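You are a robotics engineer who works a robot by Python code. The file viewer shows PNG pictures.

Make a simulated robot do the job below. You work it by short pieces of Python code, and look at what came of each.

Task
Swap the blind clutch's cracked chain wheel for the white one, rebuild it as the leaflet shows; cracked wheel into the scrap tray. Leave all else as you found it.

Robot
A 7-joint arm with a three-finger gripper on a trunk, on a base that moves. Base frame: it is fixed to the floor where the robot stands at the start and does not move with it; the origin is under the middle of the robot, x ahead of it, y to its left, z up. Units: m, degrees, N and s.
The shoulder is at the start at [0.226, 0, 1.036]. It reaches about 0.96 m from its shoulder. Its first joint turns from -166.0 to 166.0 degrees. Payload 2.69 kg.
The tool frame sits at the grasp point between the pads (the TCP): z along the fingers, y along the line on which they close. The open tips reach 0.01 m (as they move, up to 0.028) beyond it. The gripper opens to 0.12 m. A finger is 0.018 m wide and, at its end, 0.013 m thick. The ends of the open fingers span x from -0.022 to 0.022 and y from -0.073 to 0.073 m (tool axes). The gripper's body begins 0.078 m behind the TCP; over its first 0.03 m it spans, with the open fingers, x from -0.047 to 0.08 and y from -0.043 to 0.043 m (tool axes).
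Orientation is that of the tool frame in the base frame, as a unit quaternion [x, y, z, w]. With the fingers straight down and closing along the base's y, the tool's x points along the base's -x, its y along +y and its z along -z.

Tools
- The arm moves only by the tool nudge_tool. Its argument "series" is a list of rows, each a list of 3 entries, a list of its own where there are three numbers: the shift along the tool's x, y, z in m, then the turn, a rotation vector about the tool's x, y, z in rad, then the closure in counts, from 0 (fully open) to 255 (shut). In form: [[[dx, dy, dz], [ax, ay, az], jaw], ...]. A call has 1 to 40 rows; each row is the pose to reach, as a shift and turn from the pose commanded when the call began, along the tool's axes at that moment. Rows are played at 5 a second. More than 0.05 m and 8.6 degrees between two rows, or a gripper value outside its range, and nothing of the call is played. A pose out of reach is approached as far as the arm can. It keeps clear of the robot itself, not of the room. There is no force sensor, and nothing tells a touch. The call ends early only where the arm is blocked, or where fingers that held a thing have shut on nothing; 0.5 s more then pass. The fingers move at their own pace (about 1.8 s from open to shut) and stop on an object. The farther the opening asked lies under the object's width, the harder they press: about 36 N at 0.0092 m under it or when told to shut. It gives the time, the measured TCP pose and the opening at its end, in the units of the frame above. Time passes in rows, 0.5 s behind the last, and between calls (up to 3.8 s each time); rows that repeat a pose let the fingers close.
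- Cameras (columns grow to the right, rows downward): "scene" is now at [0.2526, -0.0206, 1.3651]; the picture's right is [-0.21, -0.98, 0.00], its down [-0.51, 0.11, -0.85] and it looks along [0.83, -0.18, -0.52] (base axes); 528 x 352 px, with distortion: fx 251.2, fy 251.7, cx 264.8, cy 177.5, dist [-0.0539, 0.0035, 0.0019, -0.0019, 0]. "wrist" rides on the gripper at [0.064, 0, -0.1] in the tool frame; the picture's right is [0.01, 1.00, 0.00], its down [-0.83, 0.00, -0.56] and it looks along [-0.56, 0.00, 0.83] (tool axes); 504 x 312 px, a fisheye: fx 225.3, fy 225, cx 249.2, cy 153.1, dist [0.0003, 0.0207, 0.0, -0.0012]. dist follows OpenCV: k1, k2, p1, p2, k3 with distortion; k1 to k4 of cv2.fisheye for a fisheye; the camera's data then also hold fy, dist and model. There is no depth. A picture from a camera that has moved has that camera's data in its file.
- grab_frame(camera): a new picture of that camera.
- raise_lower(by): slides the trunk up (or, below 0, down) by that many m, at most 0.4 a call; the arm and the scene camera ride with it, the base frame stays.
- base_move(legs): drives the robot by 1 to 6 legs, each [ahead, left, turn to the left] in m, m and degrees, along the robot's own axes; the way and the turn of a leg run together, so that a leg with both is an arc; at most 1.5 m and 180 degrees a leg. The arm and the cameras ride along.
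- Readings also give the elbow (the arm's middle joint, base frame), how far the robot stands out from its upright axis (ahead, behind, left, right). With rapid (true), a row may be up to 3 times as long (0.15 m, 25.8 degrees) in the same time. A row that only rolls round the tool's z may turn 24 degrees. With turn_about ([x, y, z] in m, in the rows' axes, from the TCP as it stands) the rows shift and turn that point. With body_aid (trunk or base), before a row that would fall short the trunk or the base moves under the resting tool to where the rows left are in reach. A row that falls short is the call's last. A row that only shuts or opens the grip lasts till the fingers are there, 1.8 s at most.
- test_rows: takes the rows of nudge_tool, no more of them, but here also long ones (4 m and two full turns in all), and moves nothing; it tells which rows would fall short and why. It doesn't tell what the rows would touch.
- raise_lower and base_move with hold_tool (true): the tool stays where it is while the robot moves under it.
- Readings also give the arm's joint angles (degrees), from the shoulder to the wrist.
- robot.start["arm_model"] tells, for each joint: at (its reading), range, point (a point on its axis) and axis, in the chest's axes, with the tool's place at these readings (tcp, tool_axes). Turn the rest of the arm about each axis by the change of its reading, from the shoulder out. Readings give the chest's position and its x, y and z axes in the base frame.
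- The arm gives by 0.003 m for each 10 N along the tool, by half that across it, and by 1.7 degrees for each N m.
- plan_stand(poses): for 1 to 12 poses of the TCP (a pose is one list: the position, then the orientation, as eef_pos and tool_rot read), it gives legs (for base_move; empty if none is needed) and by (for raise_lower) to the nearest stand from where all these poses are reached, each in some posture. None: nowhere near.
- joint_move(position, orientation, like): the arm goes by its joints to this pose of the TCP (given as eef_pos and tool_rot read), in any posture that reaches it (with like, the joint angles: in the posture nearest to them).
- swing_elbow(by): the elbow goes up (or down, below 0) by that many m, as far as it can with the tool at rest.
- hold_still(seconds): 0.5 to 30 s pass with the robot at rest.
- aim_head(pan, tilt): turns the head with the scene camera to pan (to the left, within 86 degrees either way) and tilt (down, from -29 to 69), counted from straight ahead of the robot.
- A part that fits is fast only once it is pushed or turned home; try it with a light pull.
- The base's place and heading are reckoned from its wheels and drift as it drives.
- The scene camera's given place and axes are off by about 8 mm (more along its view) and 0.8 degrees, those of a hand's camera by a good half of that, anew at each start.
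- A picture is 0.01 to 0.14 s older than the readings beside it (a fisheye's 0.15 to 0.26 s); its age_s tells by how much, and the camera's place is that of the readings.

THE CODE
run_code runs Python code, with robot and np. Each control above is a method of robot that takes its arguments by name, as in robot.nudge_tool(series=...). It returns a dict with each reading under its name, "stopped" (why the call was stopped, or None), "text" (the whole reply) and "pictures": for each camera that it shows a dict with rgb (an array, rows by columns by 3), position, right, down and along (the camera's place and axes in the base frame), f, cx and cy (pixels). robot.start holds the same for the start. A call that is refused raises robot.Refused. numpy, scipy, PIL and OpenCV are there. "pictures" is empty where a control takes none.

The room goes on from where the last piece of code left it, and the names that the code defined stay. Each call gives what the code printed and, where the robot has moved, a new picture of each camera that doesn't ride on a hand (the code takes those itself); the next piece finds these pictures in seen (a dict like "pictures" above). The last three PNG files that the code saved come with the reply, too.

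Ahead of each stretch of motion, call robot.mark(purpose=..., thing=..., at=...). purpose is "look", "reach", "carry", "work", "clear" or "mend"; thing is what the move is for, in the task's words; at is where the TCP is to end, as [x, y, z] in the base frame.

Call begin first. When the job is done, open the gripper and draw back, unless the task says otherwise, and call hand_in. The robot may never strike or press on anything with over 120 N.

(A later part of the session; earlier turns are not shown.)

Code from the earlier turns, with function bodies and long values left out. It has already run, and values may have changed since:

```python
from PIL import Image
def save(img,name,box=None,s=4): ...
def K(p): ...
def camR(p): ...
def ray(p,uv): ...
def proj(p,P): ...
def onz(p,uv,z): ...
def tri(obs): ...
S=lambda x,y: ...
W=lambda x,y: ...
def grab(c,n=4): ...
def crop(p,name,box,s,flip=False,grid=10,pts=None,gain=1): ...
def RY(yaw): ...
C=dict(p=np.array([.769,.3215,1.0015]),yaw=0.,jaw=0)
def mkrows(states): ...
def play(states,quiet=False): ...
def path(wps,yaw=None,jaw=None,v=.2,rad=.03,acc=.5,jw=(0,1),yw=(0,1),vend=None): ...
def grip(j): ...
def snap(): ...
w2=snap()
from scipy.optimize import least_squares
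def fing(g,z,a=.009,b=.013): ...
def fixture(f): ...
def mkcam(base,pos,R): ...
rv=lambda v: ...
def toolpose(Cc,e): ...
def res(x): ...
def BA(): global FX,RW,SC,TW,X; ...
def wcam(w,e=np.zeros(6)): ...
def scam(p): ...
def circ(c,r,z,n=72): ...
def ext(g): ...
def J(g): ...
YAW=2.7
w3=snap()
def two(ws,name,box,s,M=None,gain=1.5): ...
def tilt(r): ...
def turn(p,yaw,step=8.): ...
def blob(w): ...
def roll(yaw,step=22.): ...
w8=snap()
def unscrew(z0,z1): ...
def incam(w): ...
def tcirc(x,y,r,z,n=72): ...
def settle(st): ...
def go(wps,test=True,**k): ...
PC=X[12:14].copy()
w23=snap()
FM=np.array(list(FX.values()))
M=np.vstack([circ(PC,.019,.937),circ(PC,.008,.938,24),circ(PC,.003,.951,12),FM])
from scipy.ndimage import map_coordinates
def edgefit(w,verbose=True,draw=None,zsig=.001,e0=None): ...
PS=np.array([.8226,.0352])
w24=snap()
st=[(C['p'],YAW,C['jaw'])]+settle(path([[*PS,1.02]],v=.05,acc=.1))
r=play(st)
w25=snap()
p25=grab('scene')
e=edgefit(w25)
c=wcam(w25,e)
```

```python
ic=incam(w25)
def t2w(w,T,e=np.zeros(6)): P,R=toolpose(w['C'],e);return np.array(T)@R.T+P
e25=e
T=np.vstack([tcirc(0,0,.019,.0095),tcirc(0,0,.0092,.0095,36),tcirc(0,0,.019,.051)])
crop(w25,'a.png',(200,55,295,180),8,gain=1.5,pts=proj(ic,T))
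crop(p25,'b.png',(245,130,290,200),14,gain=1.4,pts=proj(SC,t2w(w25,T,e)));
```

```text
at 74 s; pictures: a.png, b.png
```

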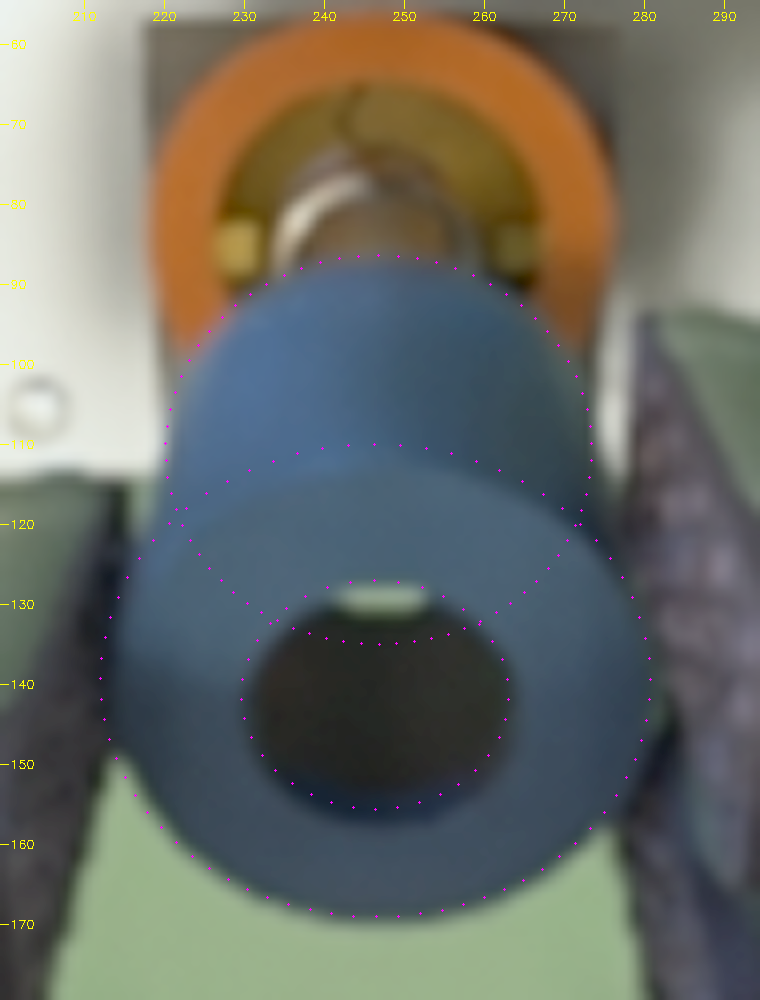

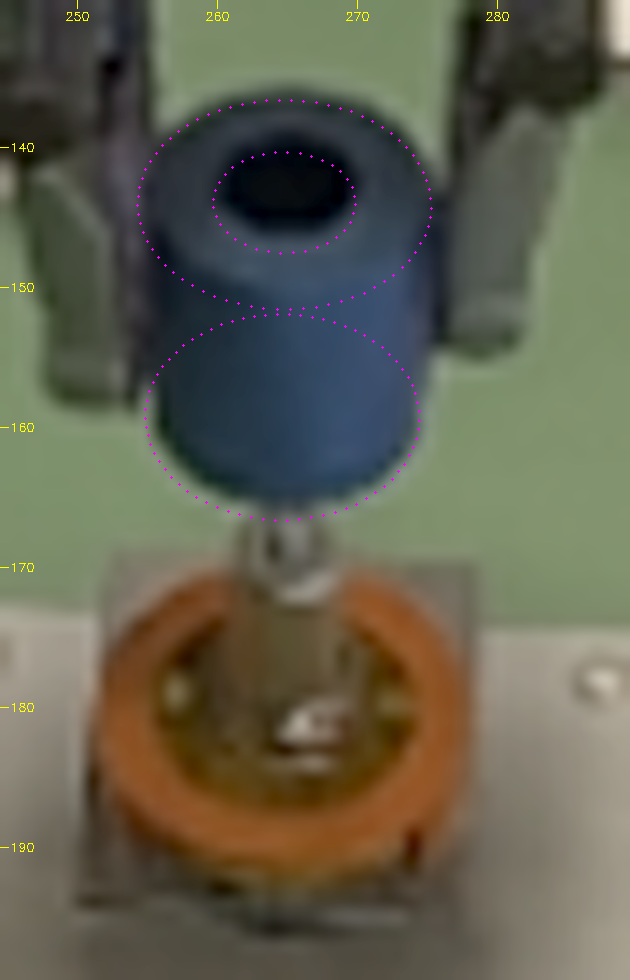

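```python
SLV=np.array([.875,.265])
robot.mark(purpose='carry',thing='blue sleeve',at=[*SLV,.897])
go([[*SLV,1.02],[*SLV,.897]],rad=.09,vend=(.008,.03))
w26=snap()
robot.mark(purpose='clear',thing='blue sleeve',at=[*SLV,.897])
r=grip(J(.054));w27=snap();p27=grab('scene',8)
two([w26,w27],'a.png',(190,65,305,185),6)
crop(p27,'b.png',(243,155,288,200),22,gain=1.3);
```

```text
cmd [0.875 0.265 0.897] 2.7 189 | eef [0.8765, 0.2642, 0.898] d(mm) [ 1.5 -0.8  1. ] [-0.023, 1.0, -0.001, -0.002] gap 0.0383 stop None J [-88.1, 97.1, 81.0, 107.1, -99.6, -96.7, -22.7] t 77.1 [-0.613, 0.0]
tilt [0. 0.]
cmd [0.875 0.265 0.897] 2.7 140 | eef [0.8766, 0.2641, 0.898] d(mm) [ 1.6 -0.9  1. ] [-0.023, 1.0, -0.001, -0.003] gap 0.0541 stop None J [-88.1, 97.1, 81.0, 107.0, -99.6, -96.7, -22.7] t 77.9 [-0.613, 0.0]
at 78 s; pictures: scene, a.png, b.png
```

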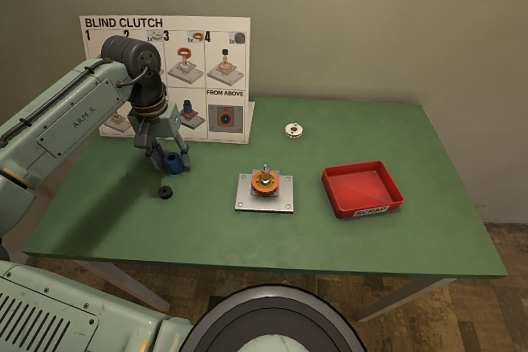

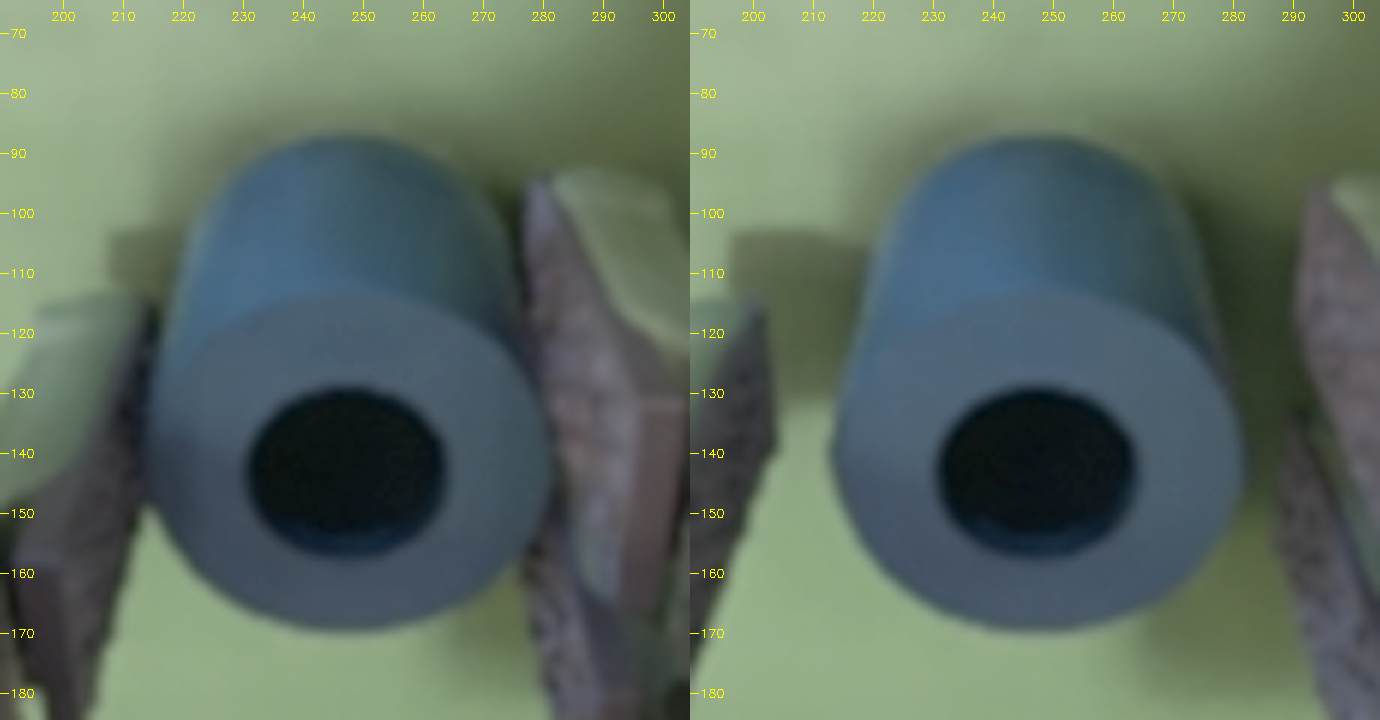

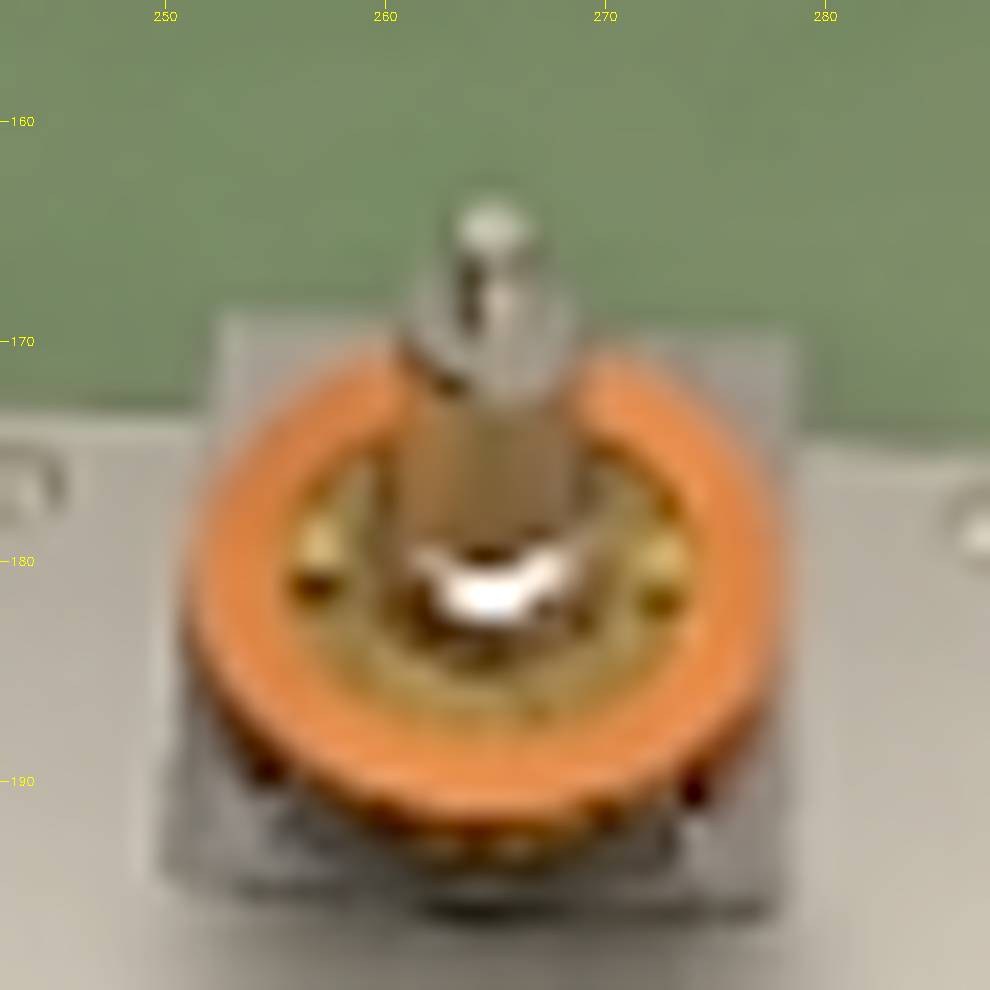

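```python
PS=np.array([.8229,.0350])
robot.mark(purpose='reach',thing='grey spring',at=[*PS,.95])
go([[*SLV,1.0],[*PS,1.005],[*PS,.95]],jaw=J(.040),jw=(.2,1),rad=[.07,.025],vend=(.015,.06))
w28=snap();p28=grab('scene');e28=edgefit(w28);c=wcam(w28,e28)
M=np.vstack([circ(PC,.012,.895),circ(PC,.012,.909),circ(PC,.008,.938,24),circ(PC,.003,.951,12),FM])
a=crop(c,None,(200,65,295,175),8,gain=1.5);b=crop(c,None,(200,65,295,175),8,pts=proj(c,M),gain=1.5)
Image.fromarray(np.hstack([a,b])).save('a.png')
crop(p28,'b.png',(243,155,288,200),20,gain=1.3,pts=proj(SC,M));
```

```text
cmd [0.8229 0.035  0.95  ] 2.7 170 | eef [0.8233, 0.0349, 0.9496] d(mm) [ 0.4 -0.1 -0.4] [-0.023, 1.0, -0.001, -0.002] gap 0.04 stop None J [-75.8, 109.9, 72.8, 128.8, -116.3, -90.3, -58.8] t 81.1 [-0.613, 0.0]
tilt [-1.  0.]
hand error mm [ 0.21  0.47 -0.41] deg [-0.02  0.   -0.09] n 146 -> at [0.8231 0.0355 0.9496]
at 81 s; pictures: scene, a.png, b.png
```

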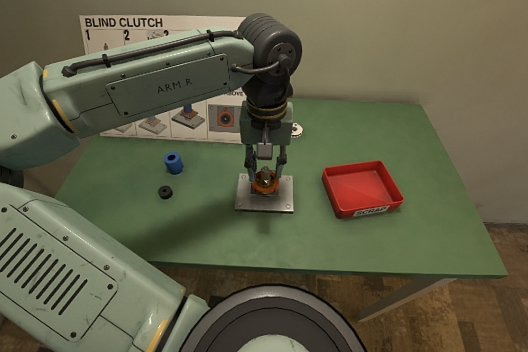

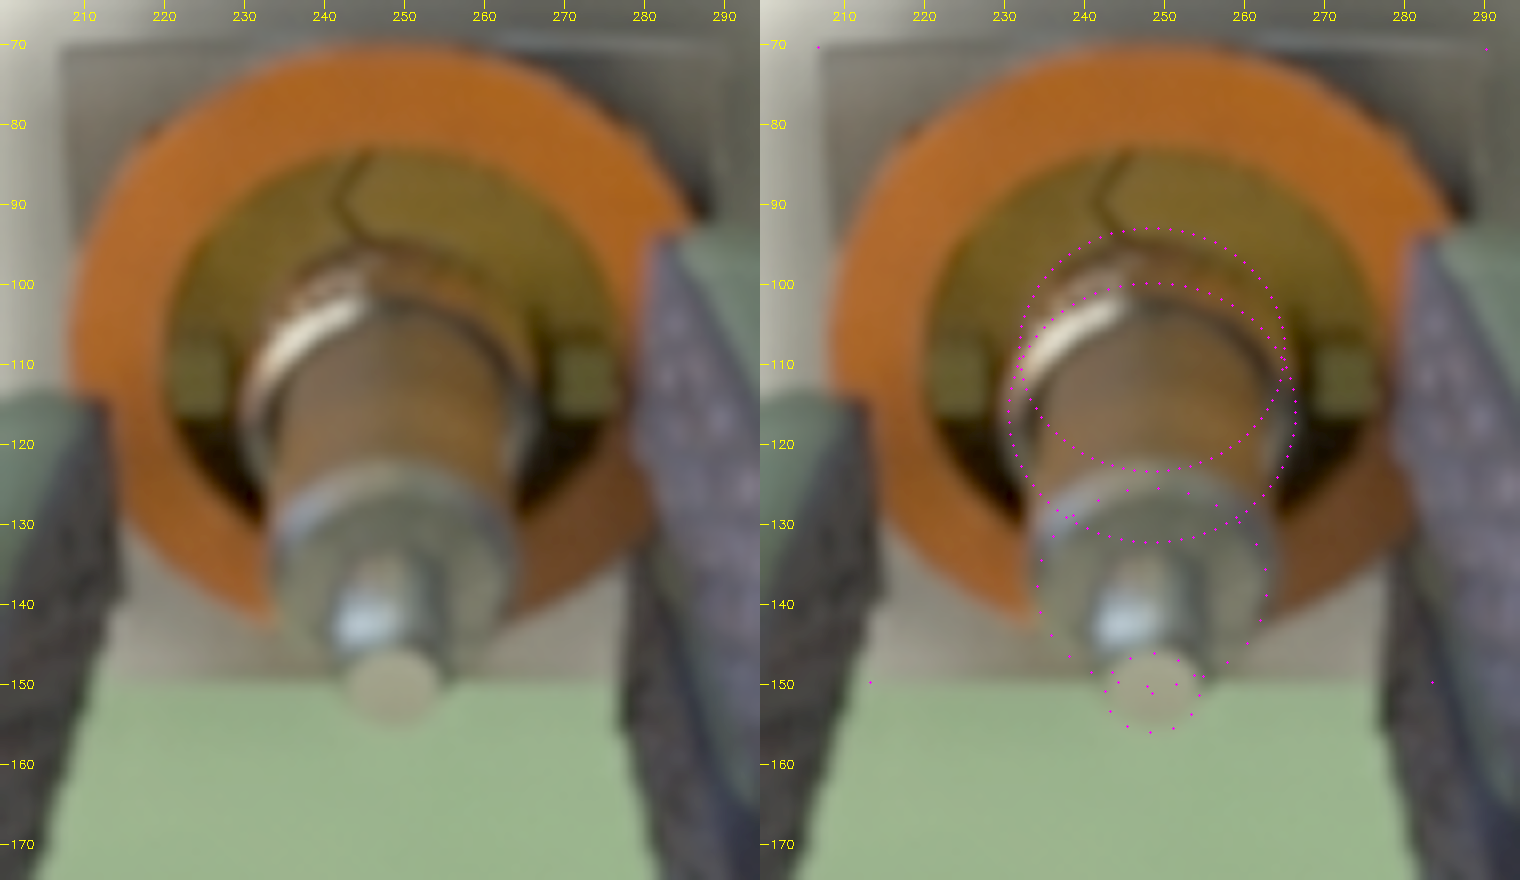

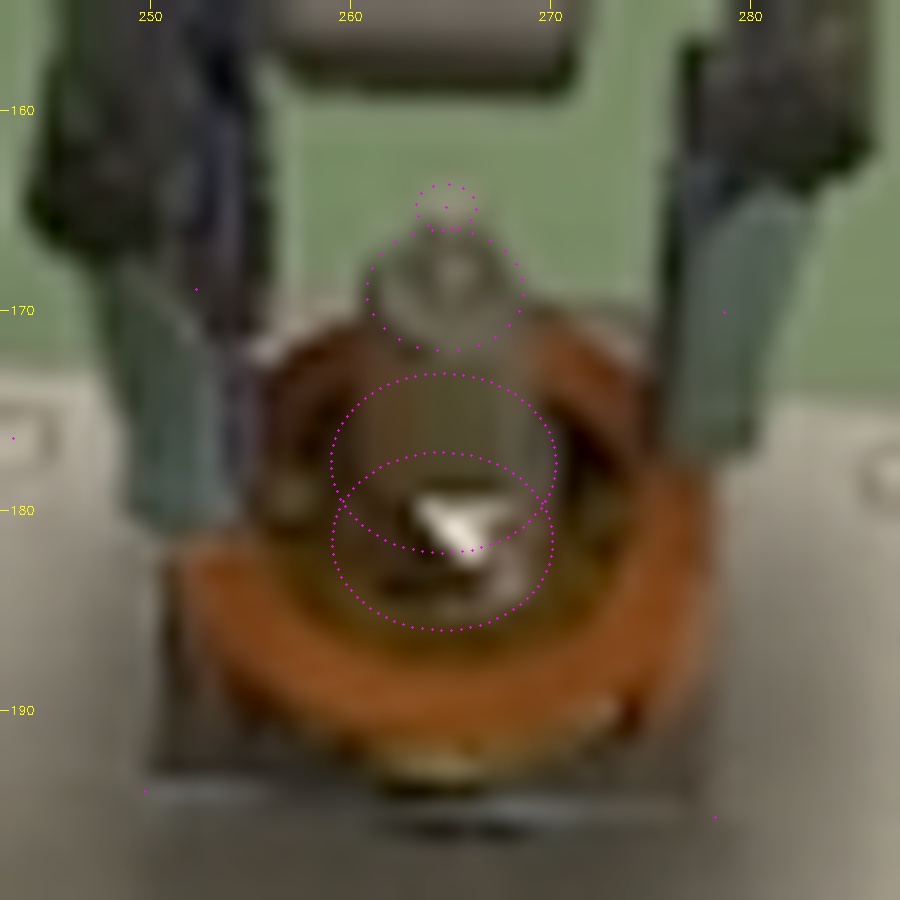

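```python
c25=wcam(w25,e25);c28=wcam(w28,e28)
A=tri([(c25,(229.4,85.7)),(c28,(224.5,112.2)),(SC,(257,179.3))]);B=tri([(c25,(264,85.8)),(c28,(272.5,112.2)),(SC,(272.8,179.8))]);print(A,B)
d=B[0]-A[0]
A=tri([(c25,(264,85.8)),(c28,(272.5,112.2)),(SC,(257,179.3))]);B=tri([(c25,(229.4,85.7)),(c28,(224.5,112.2)),(SC,(272.8,179.8))]);print(A,B)
d=A[0]-B[0];print(np.degrees(np.arctan2(d[1],d[0])),np.linalg.norm(d))
for z in(.905,.908,.911,.914):
    print(z,proj(c28,[[PC[0]-.0125,PC[1],z],[PC[0]-.009,PC[1],z],[PC[0],PC[1]+.0125,z]]).ravel(),proj(SC,[[PC[0]-.0125,PC[1],z],[PC[0]-.009,PC[1],z]])[:,1])
```

```text
(array([0.804 , 0.0319, 0.9397]), [array([12.3, -8.3]), array([16.5, -2.9]), array([ 9.3, -3.7])]) (array([0.8082, 0.0395, 0.9307]), [array([-13.2,  -5.9]), array([-17.6,  -1.6]), array([-10.1,  -3.4])])
(array([0.8213, 0.0533, 0.9016]), [array([-0.1, -0.2]), array([-0.1,  0.3]), array([-0.1,  0. ])]) (array([0.8226, 0.0195, 0.9024]), [array([-0. , -0.1]), array([-0.6,  0.4]), array([-0.2,  0.1])])
92.21803139414138 0.03384755068332043
0.905 [249.4278  97.1062 249.1673 102.0031 266.7146 115.0881] [183.4453 182.1152]
0.908 [249.446   98.6476 249.1806 103.6243 267.0327 116.9043] [182.6065 181.2738]
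0.911 [249.4649 100.2491 249.1943 105.3076 267.3613 118.7864] [181.7601 180.4249]
0.914 [249.4846 101.914  249.2086 107.0564 267.7007 120.7378] [180.9061 179.5682]
at 81 s; pictures: none, as the robot has not moved
```

```python
PS=np.array([.8219,.0361])
robot.mark(purpose='reach',thing='grey spring',at=[*PS,.9312])
go([[*PS,.9312]],jaw=J(.033),v=.04)
w29=snap();e29=edgefit(w29);c=wcam(w29,e29)
a=crop(c,None,(200,65,295,185),7,gain=1.5);b=crop(c,None,(200,65,295,185),7,pts=proj(c,M),gain=1.5)
Image.fromarray(np.hstack([a,b])).save('a.png')
```

```text
cmd [0.8219 0.0361 0.9312] 2.7 185 | eef [0.8221, 0.0358, 0.9337] d(mm) [ 0.2 -0.3  2.5] [-0.023, 1.0, -0.002, -0.002] gap 0.0328 stop None J [-75.8, 108.7, 74.8, 130.2, -114.1, -89.1, -59.4] t 82.2 [-0.613, 0.0]
tilt [-1.  0.]
hand error mm [-0.04  0.47  1.31] deg [-0.02 -0.01 -0.17] n 144 -> at [0.8219 0.0366 0.9325]
at 82 s; pictures: scene, a.png
```

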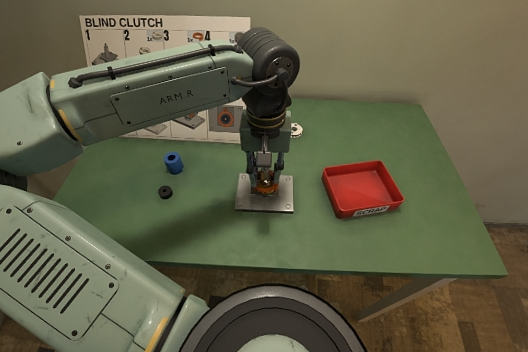

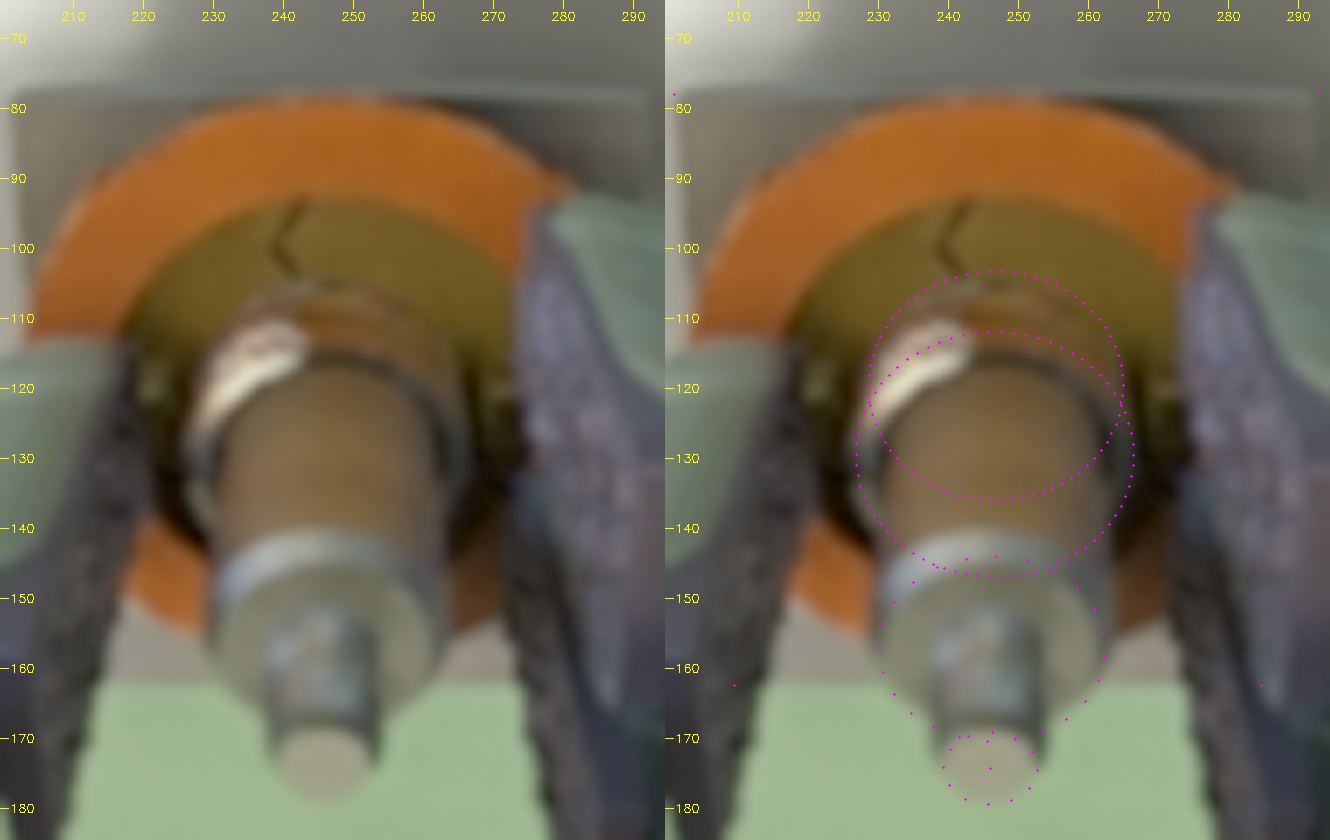

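```python
r=grip(J(.016));print(tilt(r));w30=snap();e30=edgefit(w30)
robot.mark(purpose='carry',thing='grey spring',at=[*PS,.942])
go([[*PS,.942]],v=.025)
w31=snap();e31=edgefit(w31);p31=grab('scene')
two([w30,w31],'a.png',(200,65,295,185),7)
crop(p31,'b.png',(243,155,288,200),20,gain=1.5);
```

```text
cmd [0.8219 0.0361 0.9312] 2.7 221 | eef [0.8219, 0.0354, 0.9335] d(mm) [ 0.  -0.7  2.3] [-0.023, 1.0, -0.003, -0.001] gap 0.0238 stop None J [-75.9, 108.6, 74.8, 130.2, -114.1, -89.0, -59.4] t 83.2 [-0.613, 0.0]
[-2. -1.]
hand error mm [-0.25 -0.24  1.18] deg [-0.02 -0.03 -0.05] n 143 -> at [0.8216 0.0359 0.9324]
cmd [0.8219 0.0361 0.942 ] 2.7 221 | eef [0.8225, 0.0351, 0.9426] d(mm) [ 0.6 -1.   0.6] [-0.023, 1.0, -0.001, -0.002] gap 0.0238 stop None J [-76.0, 109.1, 73.4, 129.6, -115.3, -90.0, -59.2] t 84.3 [-0.613, 0.0]
tilt [1. 0.]
hand error mm [-0.68  0.56 -0.99] deg [-0.02 -0.   -0.09] n 147 -> at [0.8212 0.0367 0.941 ]
at 84 s; pictures: scene, a.png, b.png
```

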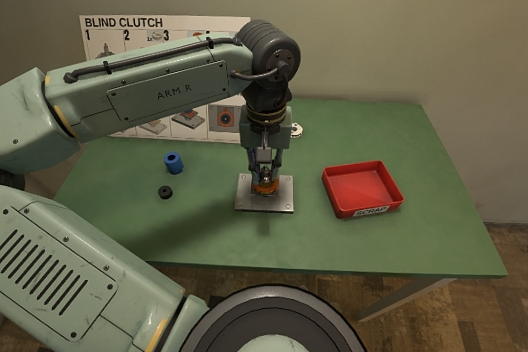

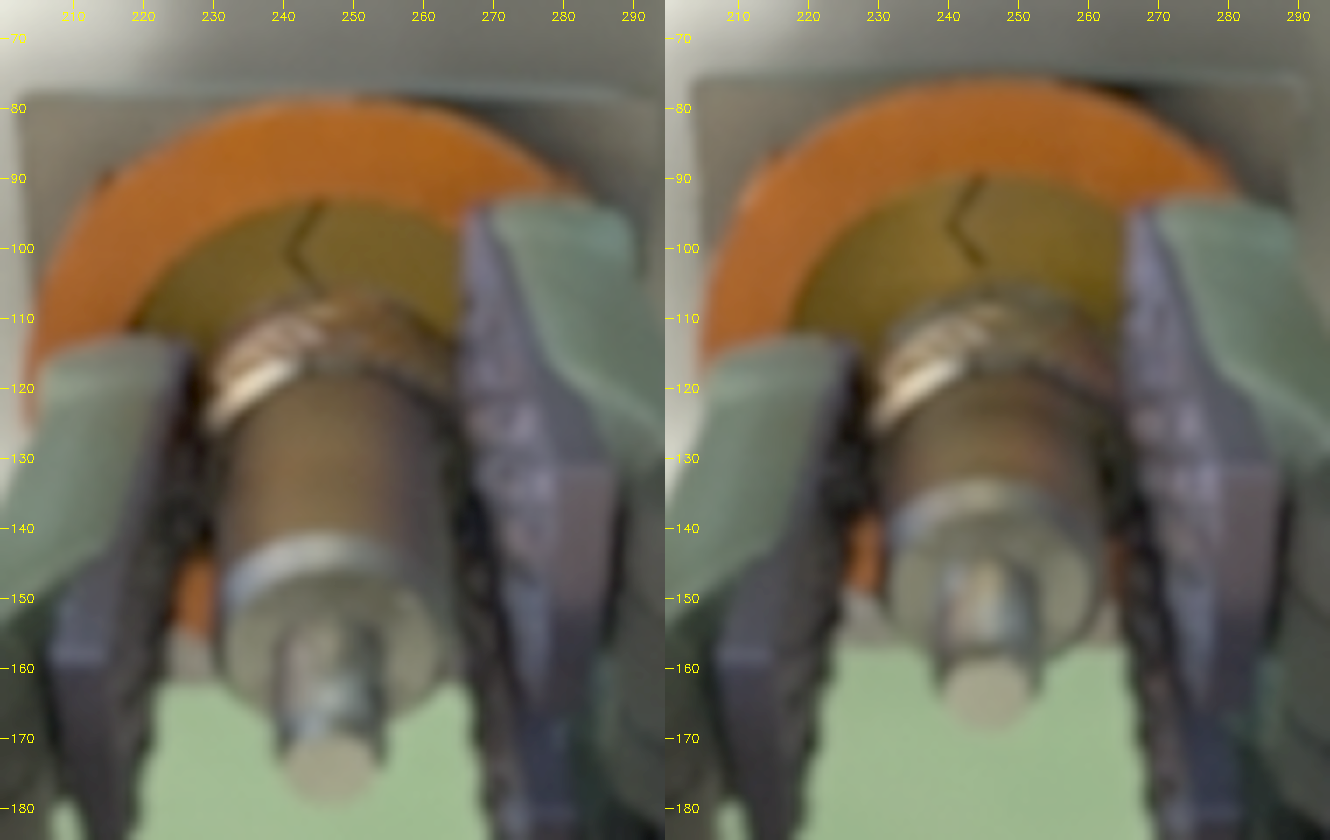

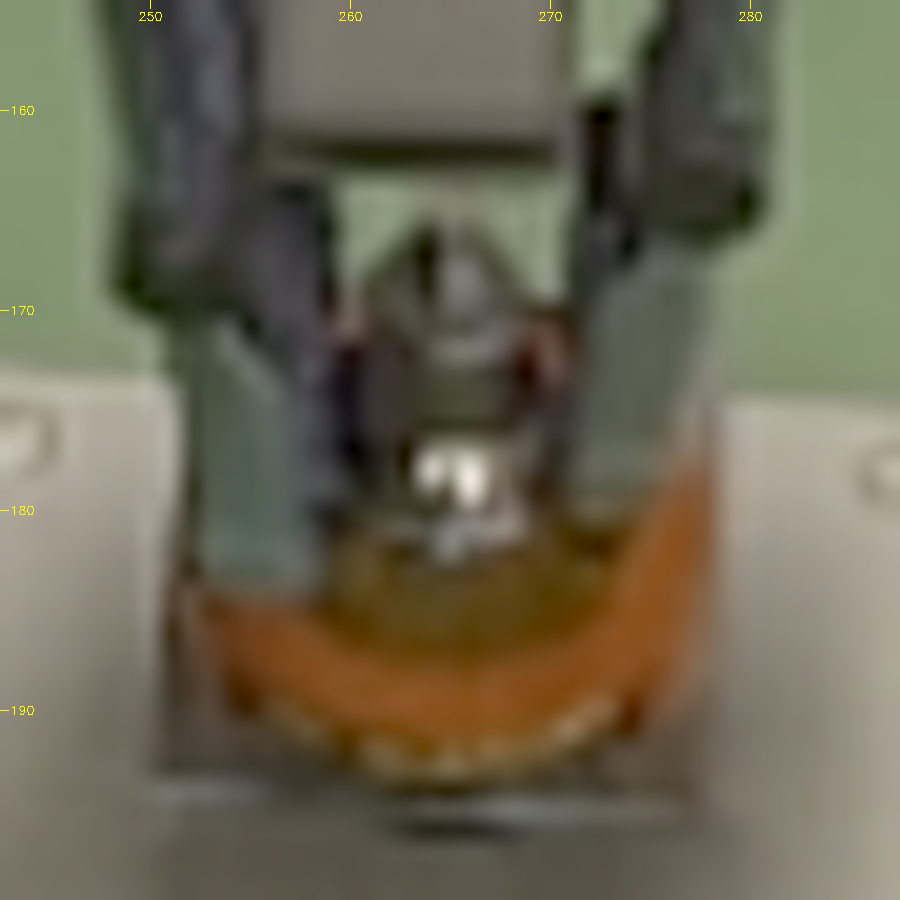

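```python
def path(wps,yaw=None,jaw=None,v=.2,rad=.03,acc=.5,jw=(0,1),yw=(0,1),vend=None,vstart=None):
    P=[C['p']]+[np.array(w,float) for w in wps]
    pts=[P[0]]
    for i in range(1,len(P)-1):
        a,b,c=P[i-1],P[i],P[i+1];la=np.linalg.norm(b-a);lc=np.linalg.norm(c-b)
        rr=rad[i-1] if hasattr(rad,'__len__') else rad
        r1,r2=rr if hasattr(rr,'__len__') else (rr,rr)
        s=b+(a-b)/la*min(r1,la*(1 if i==1 else .5));e=b+(c-b)/lc*min(r2,lc*(1 if i==len(P)-2 else .5))
        for t in np.linspace(0,1,15): pts.append((1-t)**2*s+2*t*(1-t)*b+t*t*e)
    pts.append(P[-1]);pts=np.array(pts)
    s=np.r_[0,np.cumsum(np.linalg.norm(np.diff(pts,axis=0),axis=1))];L=s[-1]
    ss=np.linspace(0,L,801);sm=(ss[1:]+ss[:-1])/2
    vv=np.minimum(v,np.minimum(np.sqrt(2*acc*sm),np.sqrt(2*acc*.5*(L-sm))))
    if vend: vv=np.minimum(vv,np.sqrt(vend[1]**2+acc*np.maximum(0,L-sm-vend[0])))
    if vstart: vv=np.minimum(vv,np.sqrt(vstart[1]**2+acc*np.maximum(0,sm-vstart[0])))
    T=np.r_[0,np.cumsum(np.diff(ss)/vv)]
    yaw=C['yaw'] if yaw is None else yaw;jaw=C['jaw'] if jaw is None else jaw
    n=max(2,int(np.ceil(T[-1]/.2)))
    while True:
        out=[]
        for k in range(1,n+1):
            sk=np.interp(k/n*T[-1],T,ss);f=sk/L
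            fy=np.clip((f-yw[0])/(yw[1]-yw[0]),0,1)
            out.append((np.array([np.interp(sk,s,pts[:,i]) for i in range(3)]),C['yaw']+(yaw-C['yaw'])*fy,jaw if f>=jw[0] else C['jaw']))
        if np.abs(np.diff([C['yaw']]+[o[1] for o in out])).max()<8.5: return out
        n+=1
SPR=np.array([.875,.18])
robot.mark(purpose='carry',thing='grey spring',at=[*SPR,.8825])
go([[*PS,1.02],[*SPR,1.02],[*SPR,.8825]],rad=[(.022,.04),.09],vstart=(.05,.05),vend=(.008,.03))
w32=snap()
T=np.vstack([tcirc(0,0,.0125,.021),tcirc(0,0,.0095,.021,36),tcirc(0,0,.0125,.036)])
a=crop(w32,None,(210,85,285,165),10,gain=1.5);b=crop(w32,None,(210,85,285,165),10,pts=proj(incam(w32),T),gain=1.5)
Image.fromarray(np.hstack([a,b])).save('a.png')
```

```text
cmd [0.875  0.18   0.8825] 2.7 221 | eef [0.8754, 0.1789, 0.8853] d(mm) [ 0.4 -1.1  2.8] [-0.023, 1.0, -0.001, -0.002] gap 0.0238 stop None J [-83.7, 98.4, 82.4, 116.2, -101.2, -93.1, -36.1] t 88.1 [-0.613, 0.0]
tilt [-4. -1.]
at 88 s; pictures: scene, a.png
```

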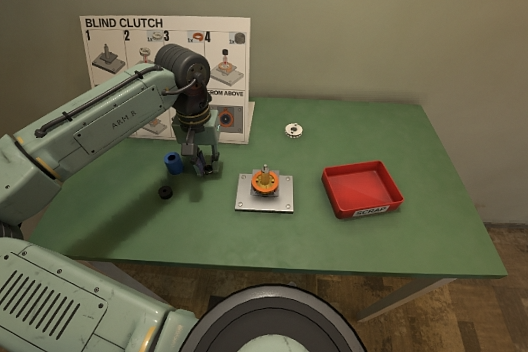

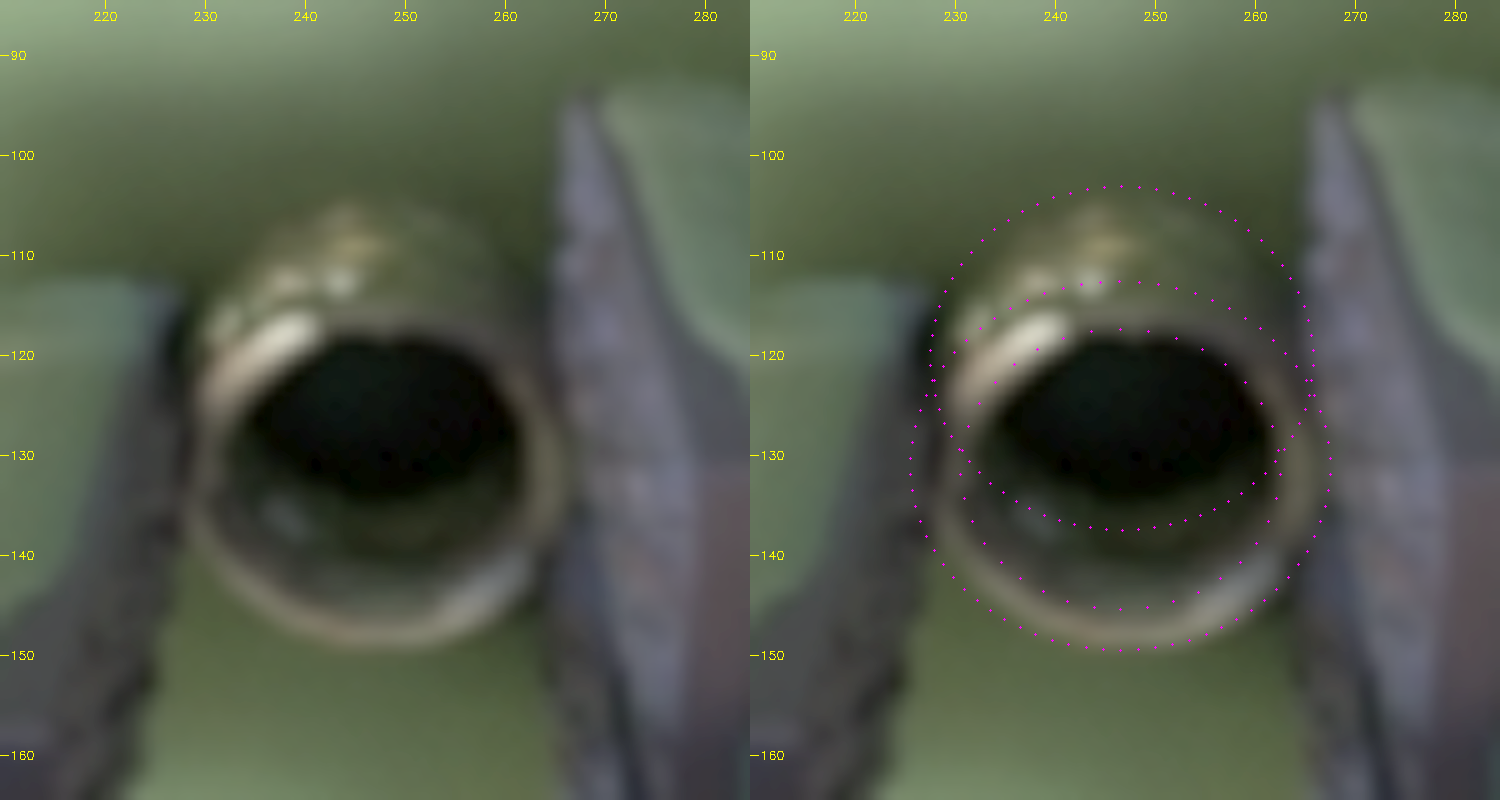

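```python
robot.mark(purpose='clear',thing='grey spring',at=[*SPR,.8838])
r=play([(np.array([*SPR,.8838]),YAW,J(.036))]);w33=snap()
PS=np.array([.8223,.0357])
robot.mark(purpose='reach',thing='orange guard',at=[*PS,.912])
go([[*SPR,1.0],[*PS,1.005],[*PS,.912]],jaw=J(.076),jw=(.25,1),rad=[.06,.025],vend=(.02,.06))
w34=snap();e34=edgefit(w34);c=wcam(w34,e34)
M=np.vstack([circ(PC,.029,.8985),circ(PC,.02,.8985),circ(PC,.003,.951,12),FM])
crop(c,'a.png',(160,60,335,210),7,pts=proj(c,M),gain=1.5)
two([w32,w33],'b.png',(210,85,285,165),8)
```

```text
cmd [0.875  0.18   0.8838] 2.7 178 | eef [0.8761, 0.1799, 0.883] d(mm) [ 1.1 -0.1 -0.8] [-0.023, 1.0, -0.001, -0.002] gap 0.0358 stop None J [-83.6, 98.4, 82.5, 116.1, -101.0, -93.1, -36.1] t 88.9 [-0.613, 0.0]
cmd [0.8223 0.0357 0.912 ] 2.7 94 | eef [0.8217, 0.0376, 0.9133] d(mm) [-0.6  1.9  1.3] [-0.023, 1.0, -0.002, -0.002] gap 0.0756 stop None J [-75.8, 106.9, 77.3, 131.6, -111.2, -87.9, -60.1] t 91.7 [-0.613, 0.0]
tilt [0. 0.]
hand error mm [-1.72  1.28  1.71] deg [-0.05 -0.05 -0.01] n 125 -> at [0.8206 0.037  0.9137]
at 92 s; pictures: scene, a.png, b.png
```

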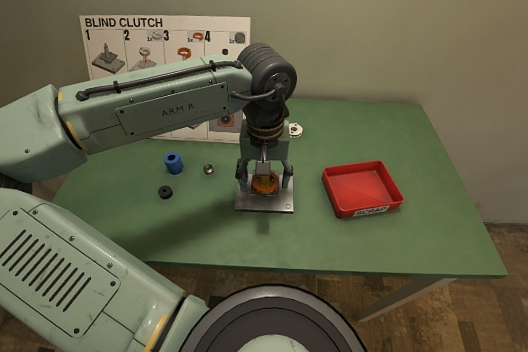

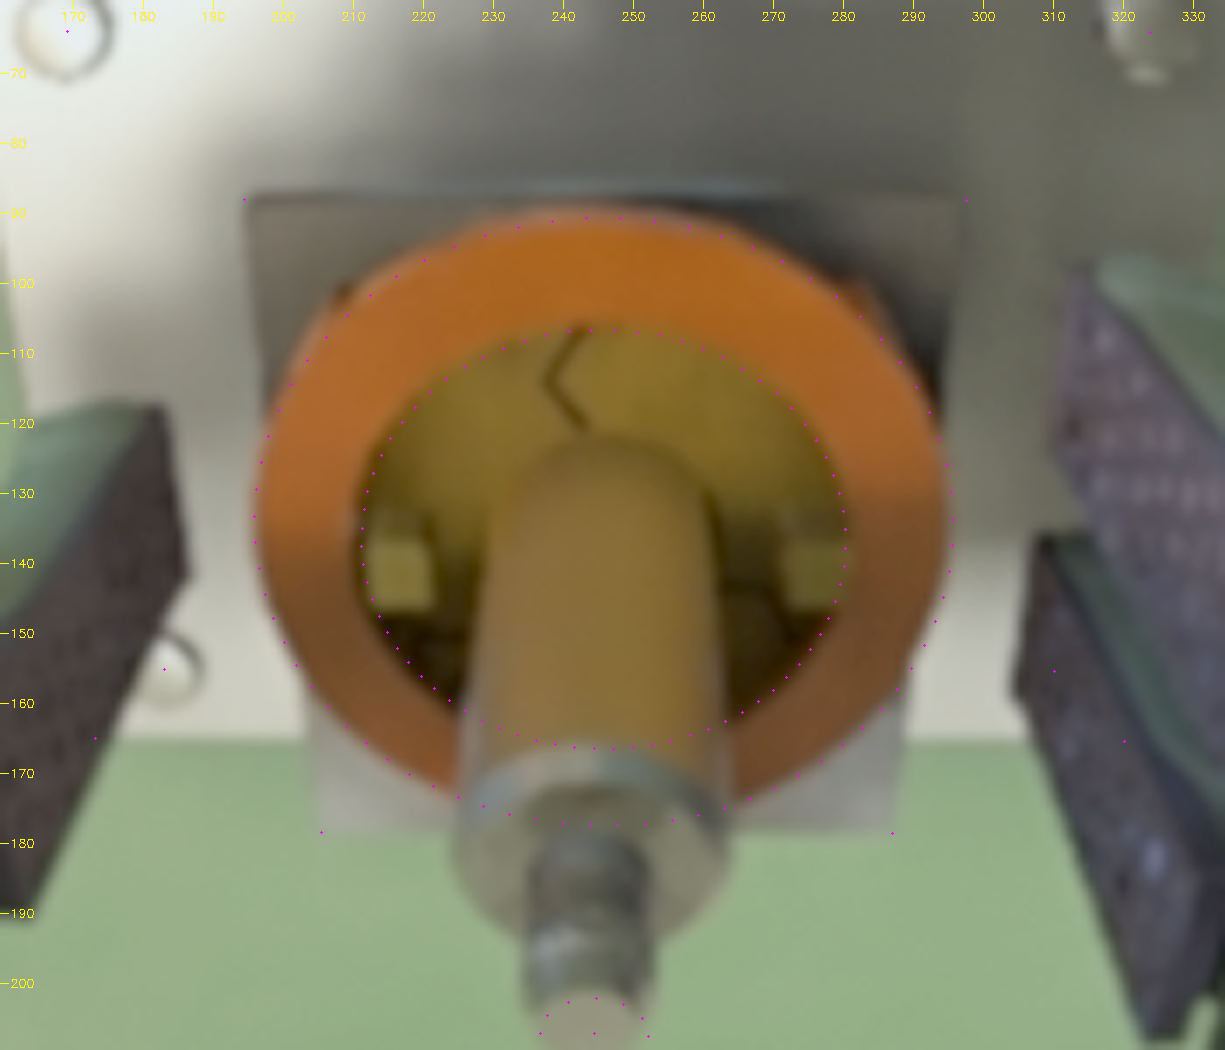

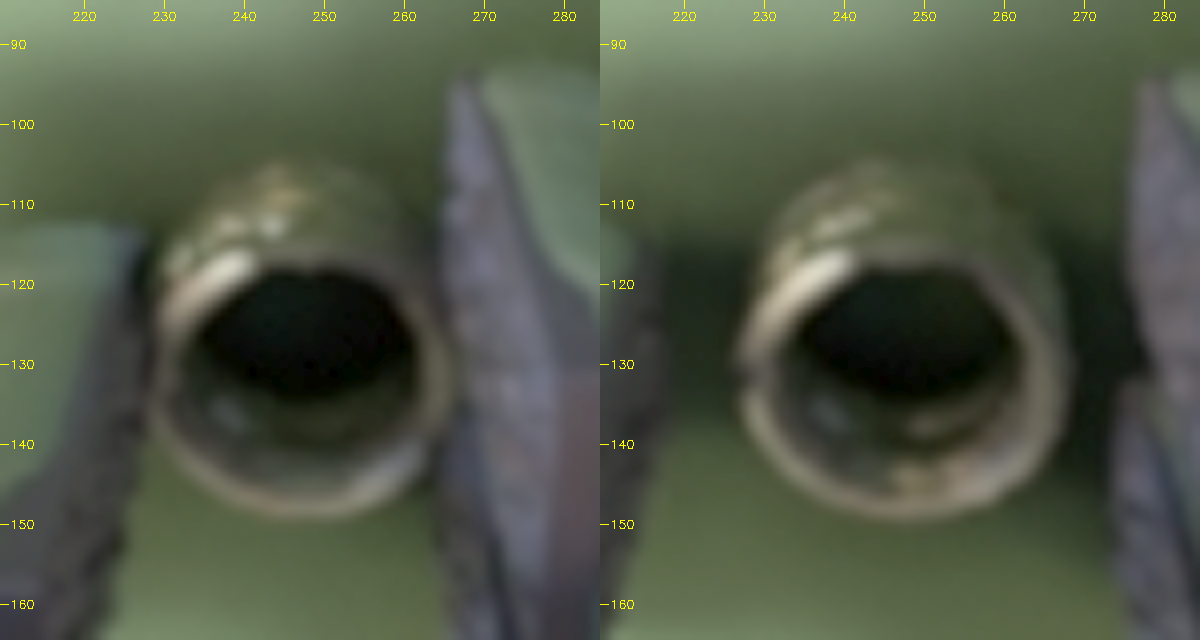

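```python
PS=np.array([.8233,.0352])
r=play([(np.array([*PS,.9115]),YAW,J(.066)),(np.array([*PS,.9115]),YAW,J(.050))]);print(tilt(r))
w35=snap();e35=edgefit(w35)
robot.mark(purpose='carry',thing='orange guard',at=[*PS,.93])
go([[*PS,.93]],v=.025)
w36=snap();e36=edgefit(w36);p36=grab('scene')
two([w35,w36],'a.png',(185,65,310,215),6)
crop(p36,'b.png',(235,150,295,205),16,gain=1.5);
```

```text
cmd [0.8233 0.0352 0.9115] 2.7 149 | eef [0.8236, 0.0365, 0.912] d(mm) [0.3 1.3 0.5] [-0.023, 1.0, -0.002, -0.001] gap 0.0608 stop None J [-75.4, 106.9, 77.6, 131.3, -111.0, -87.8, -60.1] t 92.6 [-0.613, 0.0]
[0. 0.]
hand error mm [-0.17  1.29 -0.59] deg [-0.04 -0.01 -0.22] n 141 -> at [0.8231 0.0365 0.9109]
cmd [0.8233 0.0352 0.93  ] 2.7 149 | eef [0.824, 0.0364, 0.9124] d(mm) [  0.7   1.2 -17.6] [-0.023, 1.0, 0.0, -0.009] gap 0.0608 stop None J [-75.1, 107.0, 77.3, 131.0, -111.8, -88.6, -60.2] t 94.0 [-0.613, 0.0]
tilt [36.  3.]
hand error mm [-1.75 -2.89  0.17] deg [-0.    0.01 -0.32] n 50 -> at [0.8215 0.0323 0.9302]
at 94 s; pictures: scene, a.png, b.png
```

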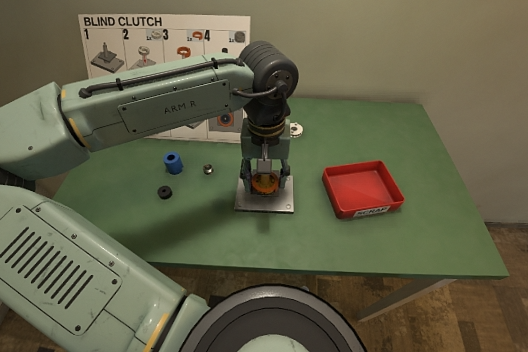

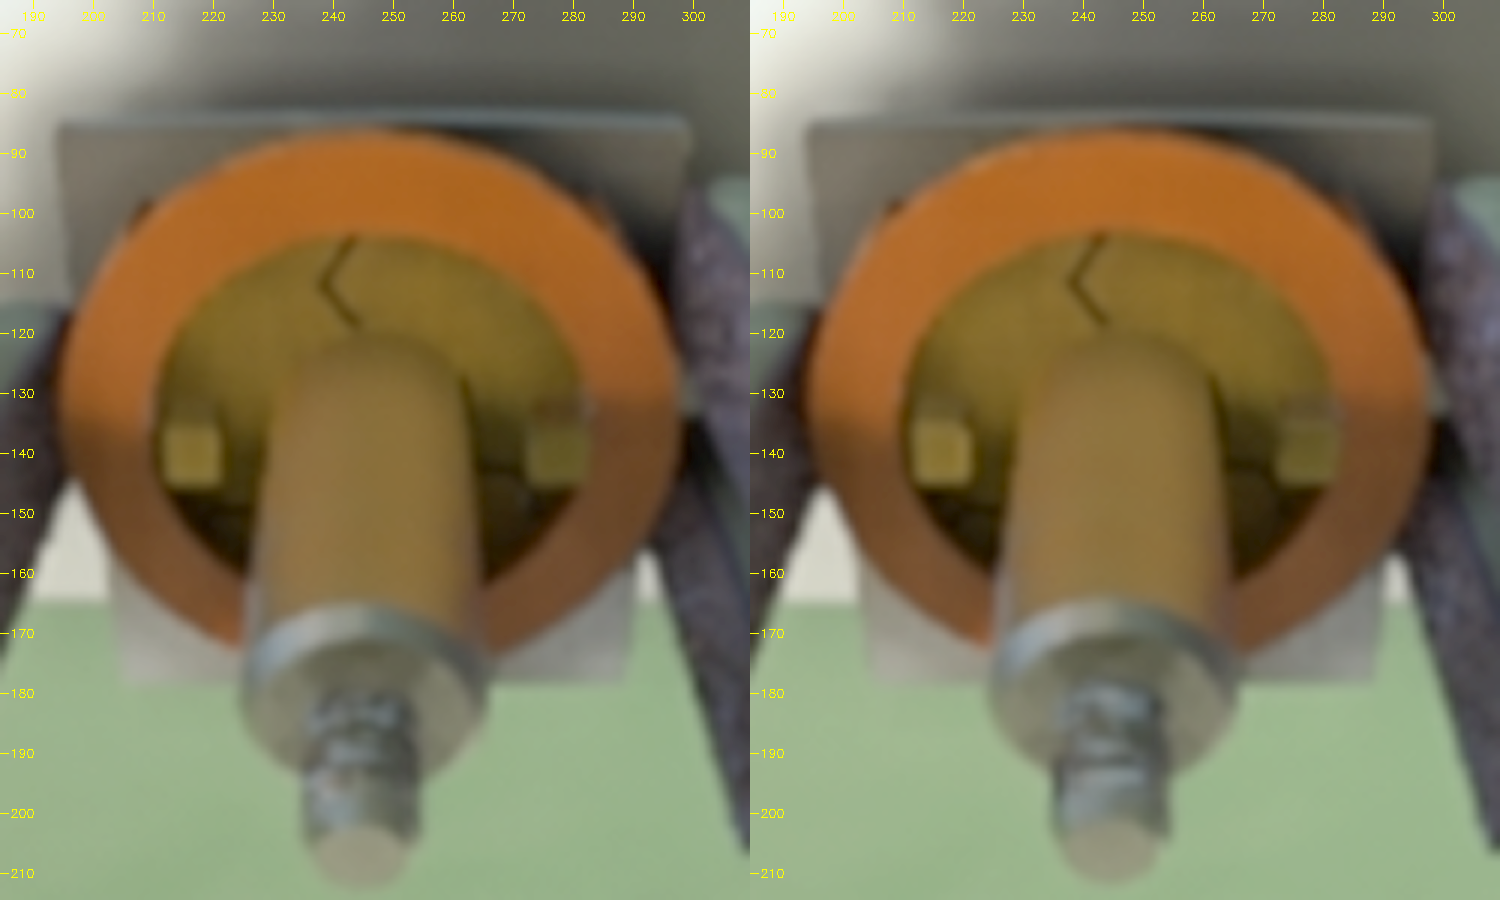

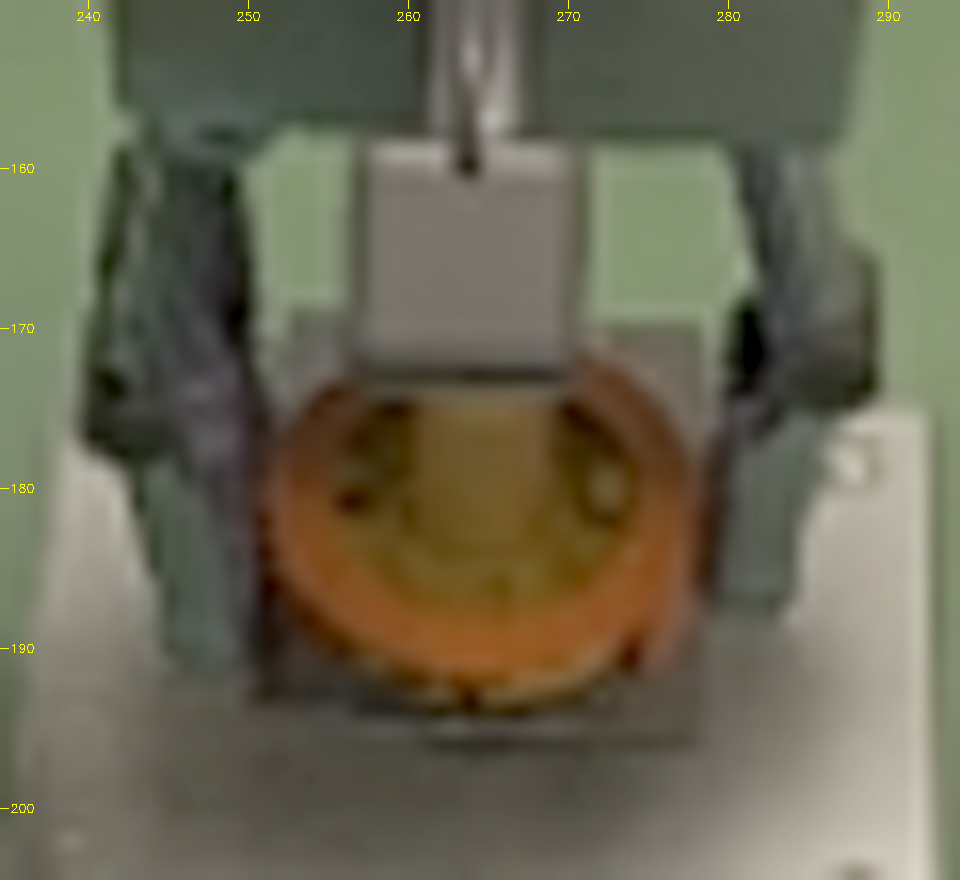

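```python
PS=np.array([.8225,.0352])
robot.mark(purpose='mend',thing='orange guard',at=[*PS,.916])
j=C['jaw'];Q=C['p'][:2]
r=play([(np.array([*Q,.921]),YAW,j),(np.array([*Q,.9135]),YAW,j),(np.array([*Q,.9135]),YAW,J(.066)),(np.array([*PS,.916]),YAW,J(.066))]);print(tilt(r))
w37=snap();e37=edgefit(w37)
r=grip(J(.050));print(tilt(r))
w38=snap();e38=edgefit(w38)
two([w37,w38],'a.png',(185,65,310,215),6)
```

```text
cmd [0.8225 0.0352 0.916 ] 2.7 115 | eef [0.8216, 0.0352, 0.9163] d(mm) [-0.9  0.   0.3] [-0.024, 1.0, 0.0, 0.002] gap 0.0659 stop None J [-75.6, 107.6, 77.0, 131.6, -111.5, -87.6, -60.5] t 95.7 [-0.613, 0.0]
[0. 0.]
hand error mm [-0.42  1.42 -1.38] deg [-0.02 -0.01 -0.11] n 131 -> at [0.8221 0.0366 0.9146]
cmd [0.8225 0.0352 0.916 ] 2.7 149 | eef [0.8215, 0.0352, 0.9162] d(mm) [-1.   0.   0.2] [-0.024, 1.0, 0.0, -0.004] gap 0.0572 stop None J [-75.3, 107.5, 77.1, 131.2, -111.8, -87.9, -60.3] t 96.7 [-0.613, 0.0]
[0. 0.]
hand error mm [-1.06  0.2  -0.48] deg [-0.02 -0.02  0.06] n 130 -> at [0.8214 0.0354 0.9155]
at 97 s; pictures: scene, a.png
```

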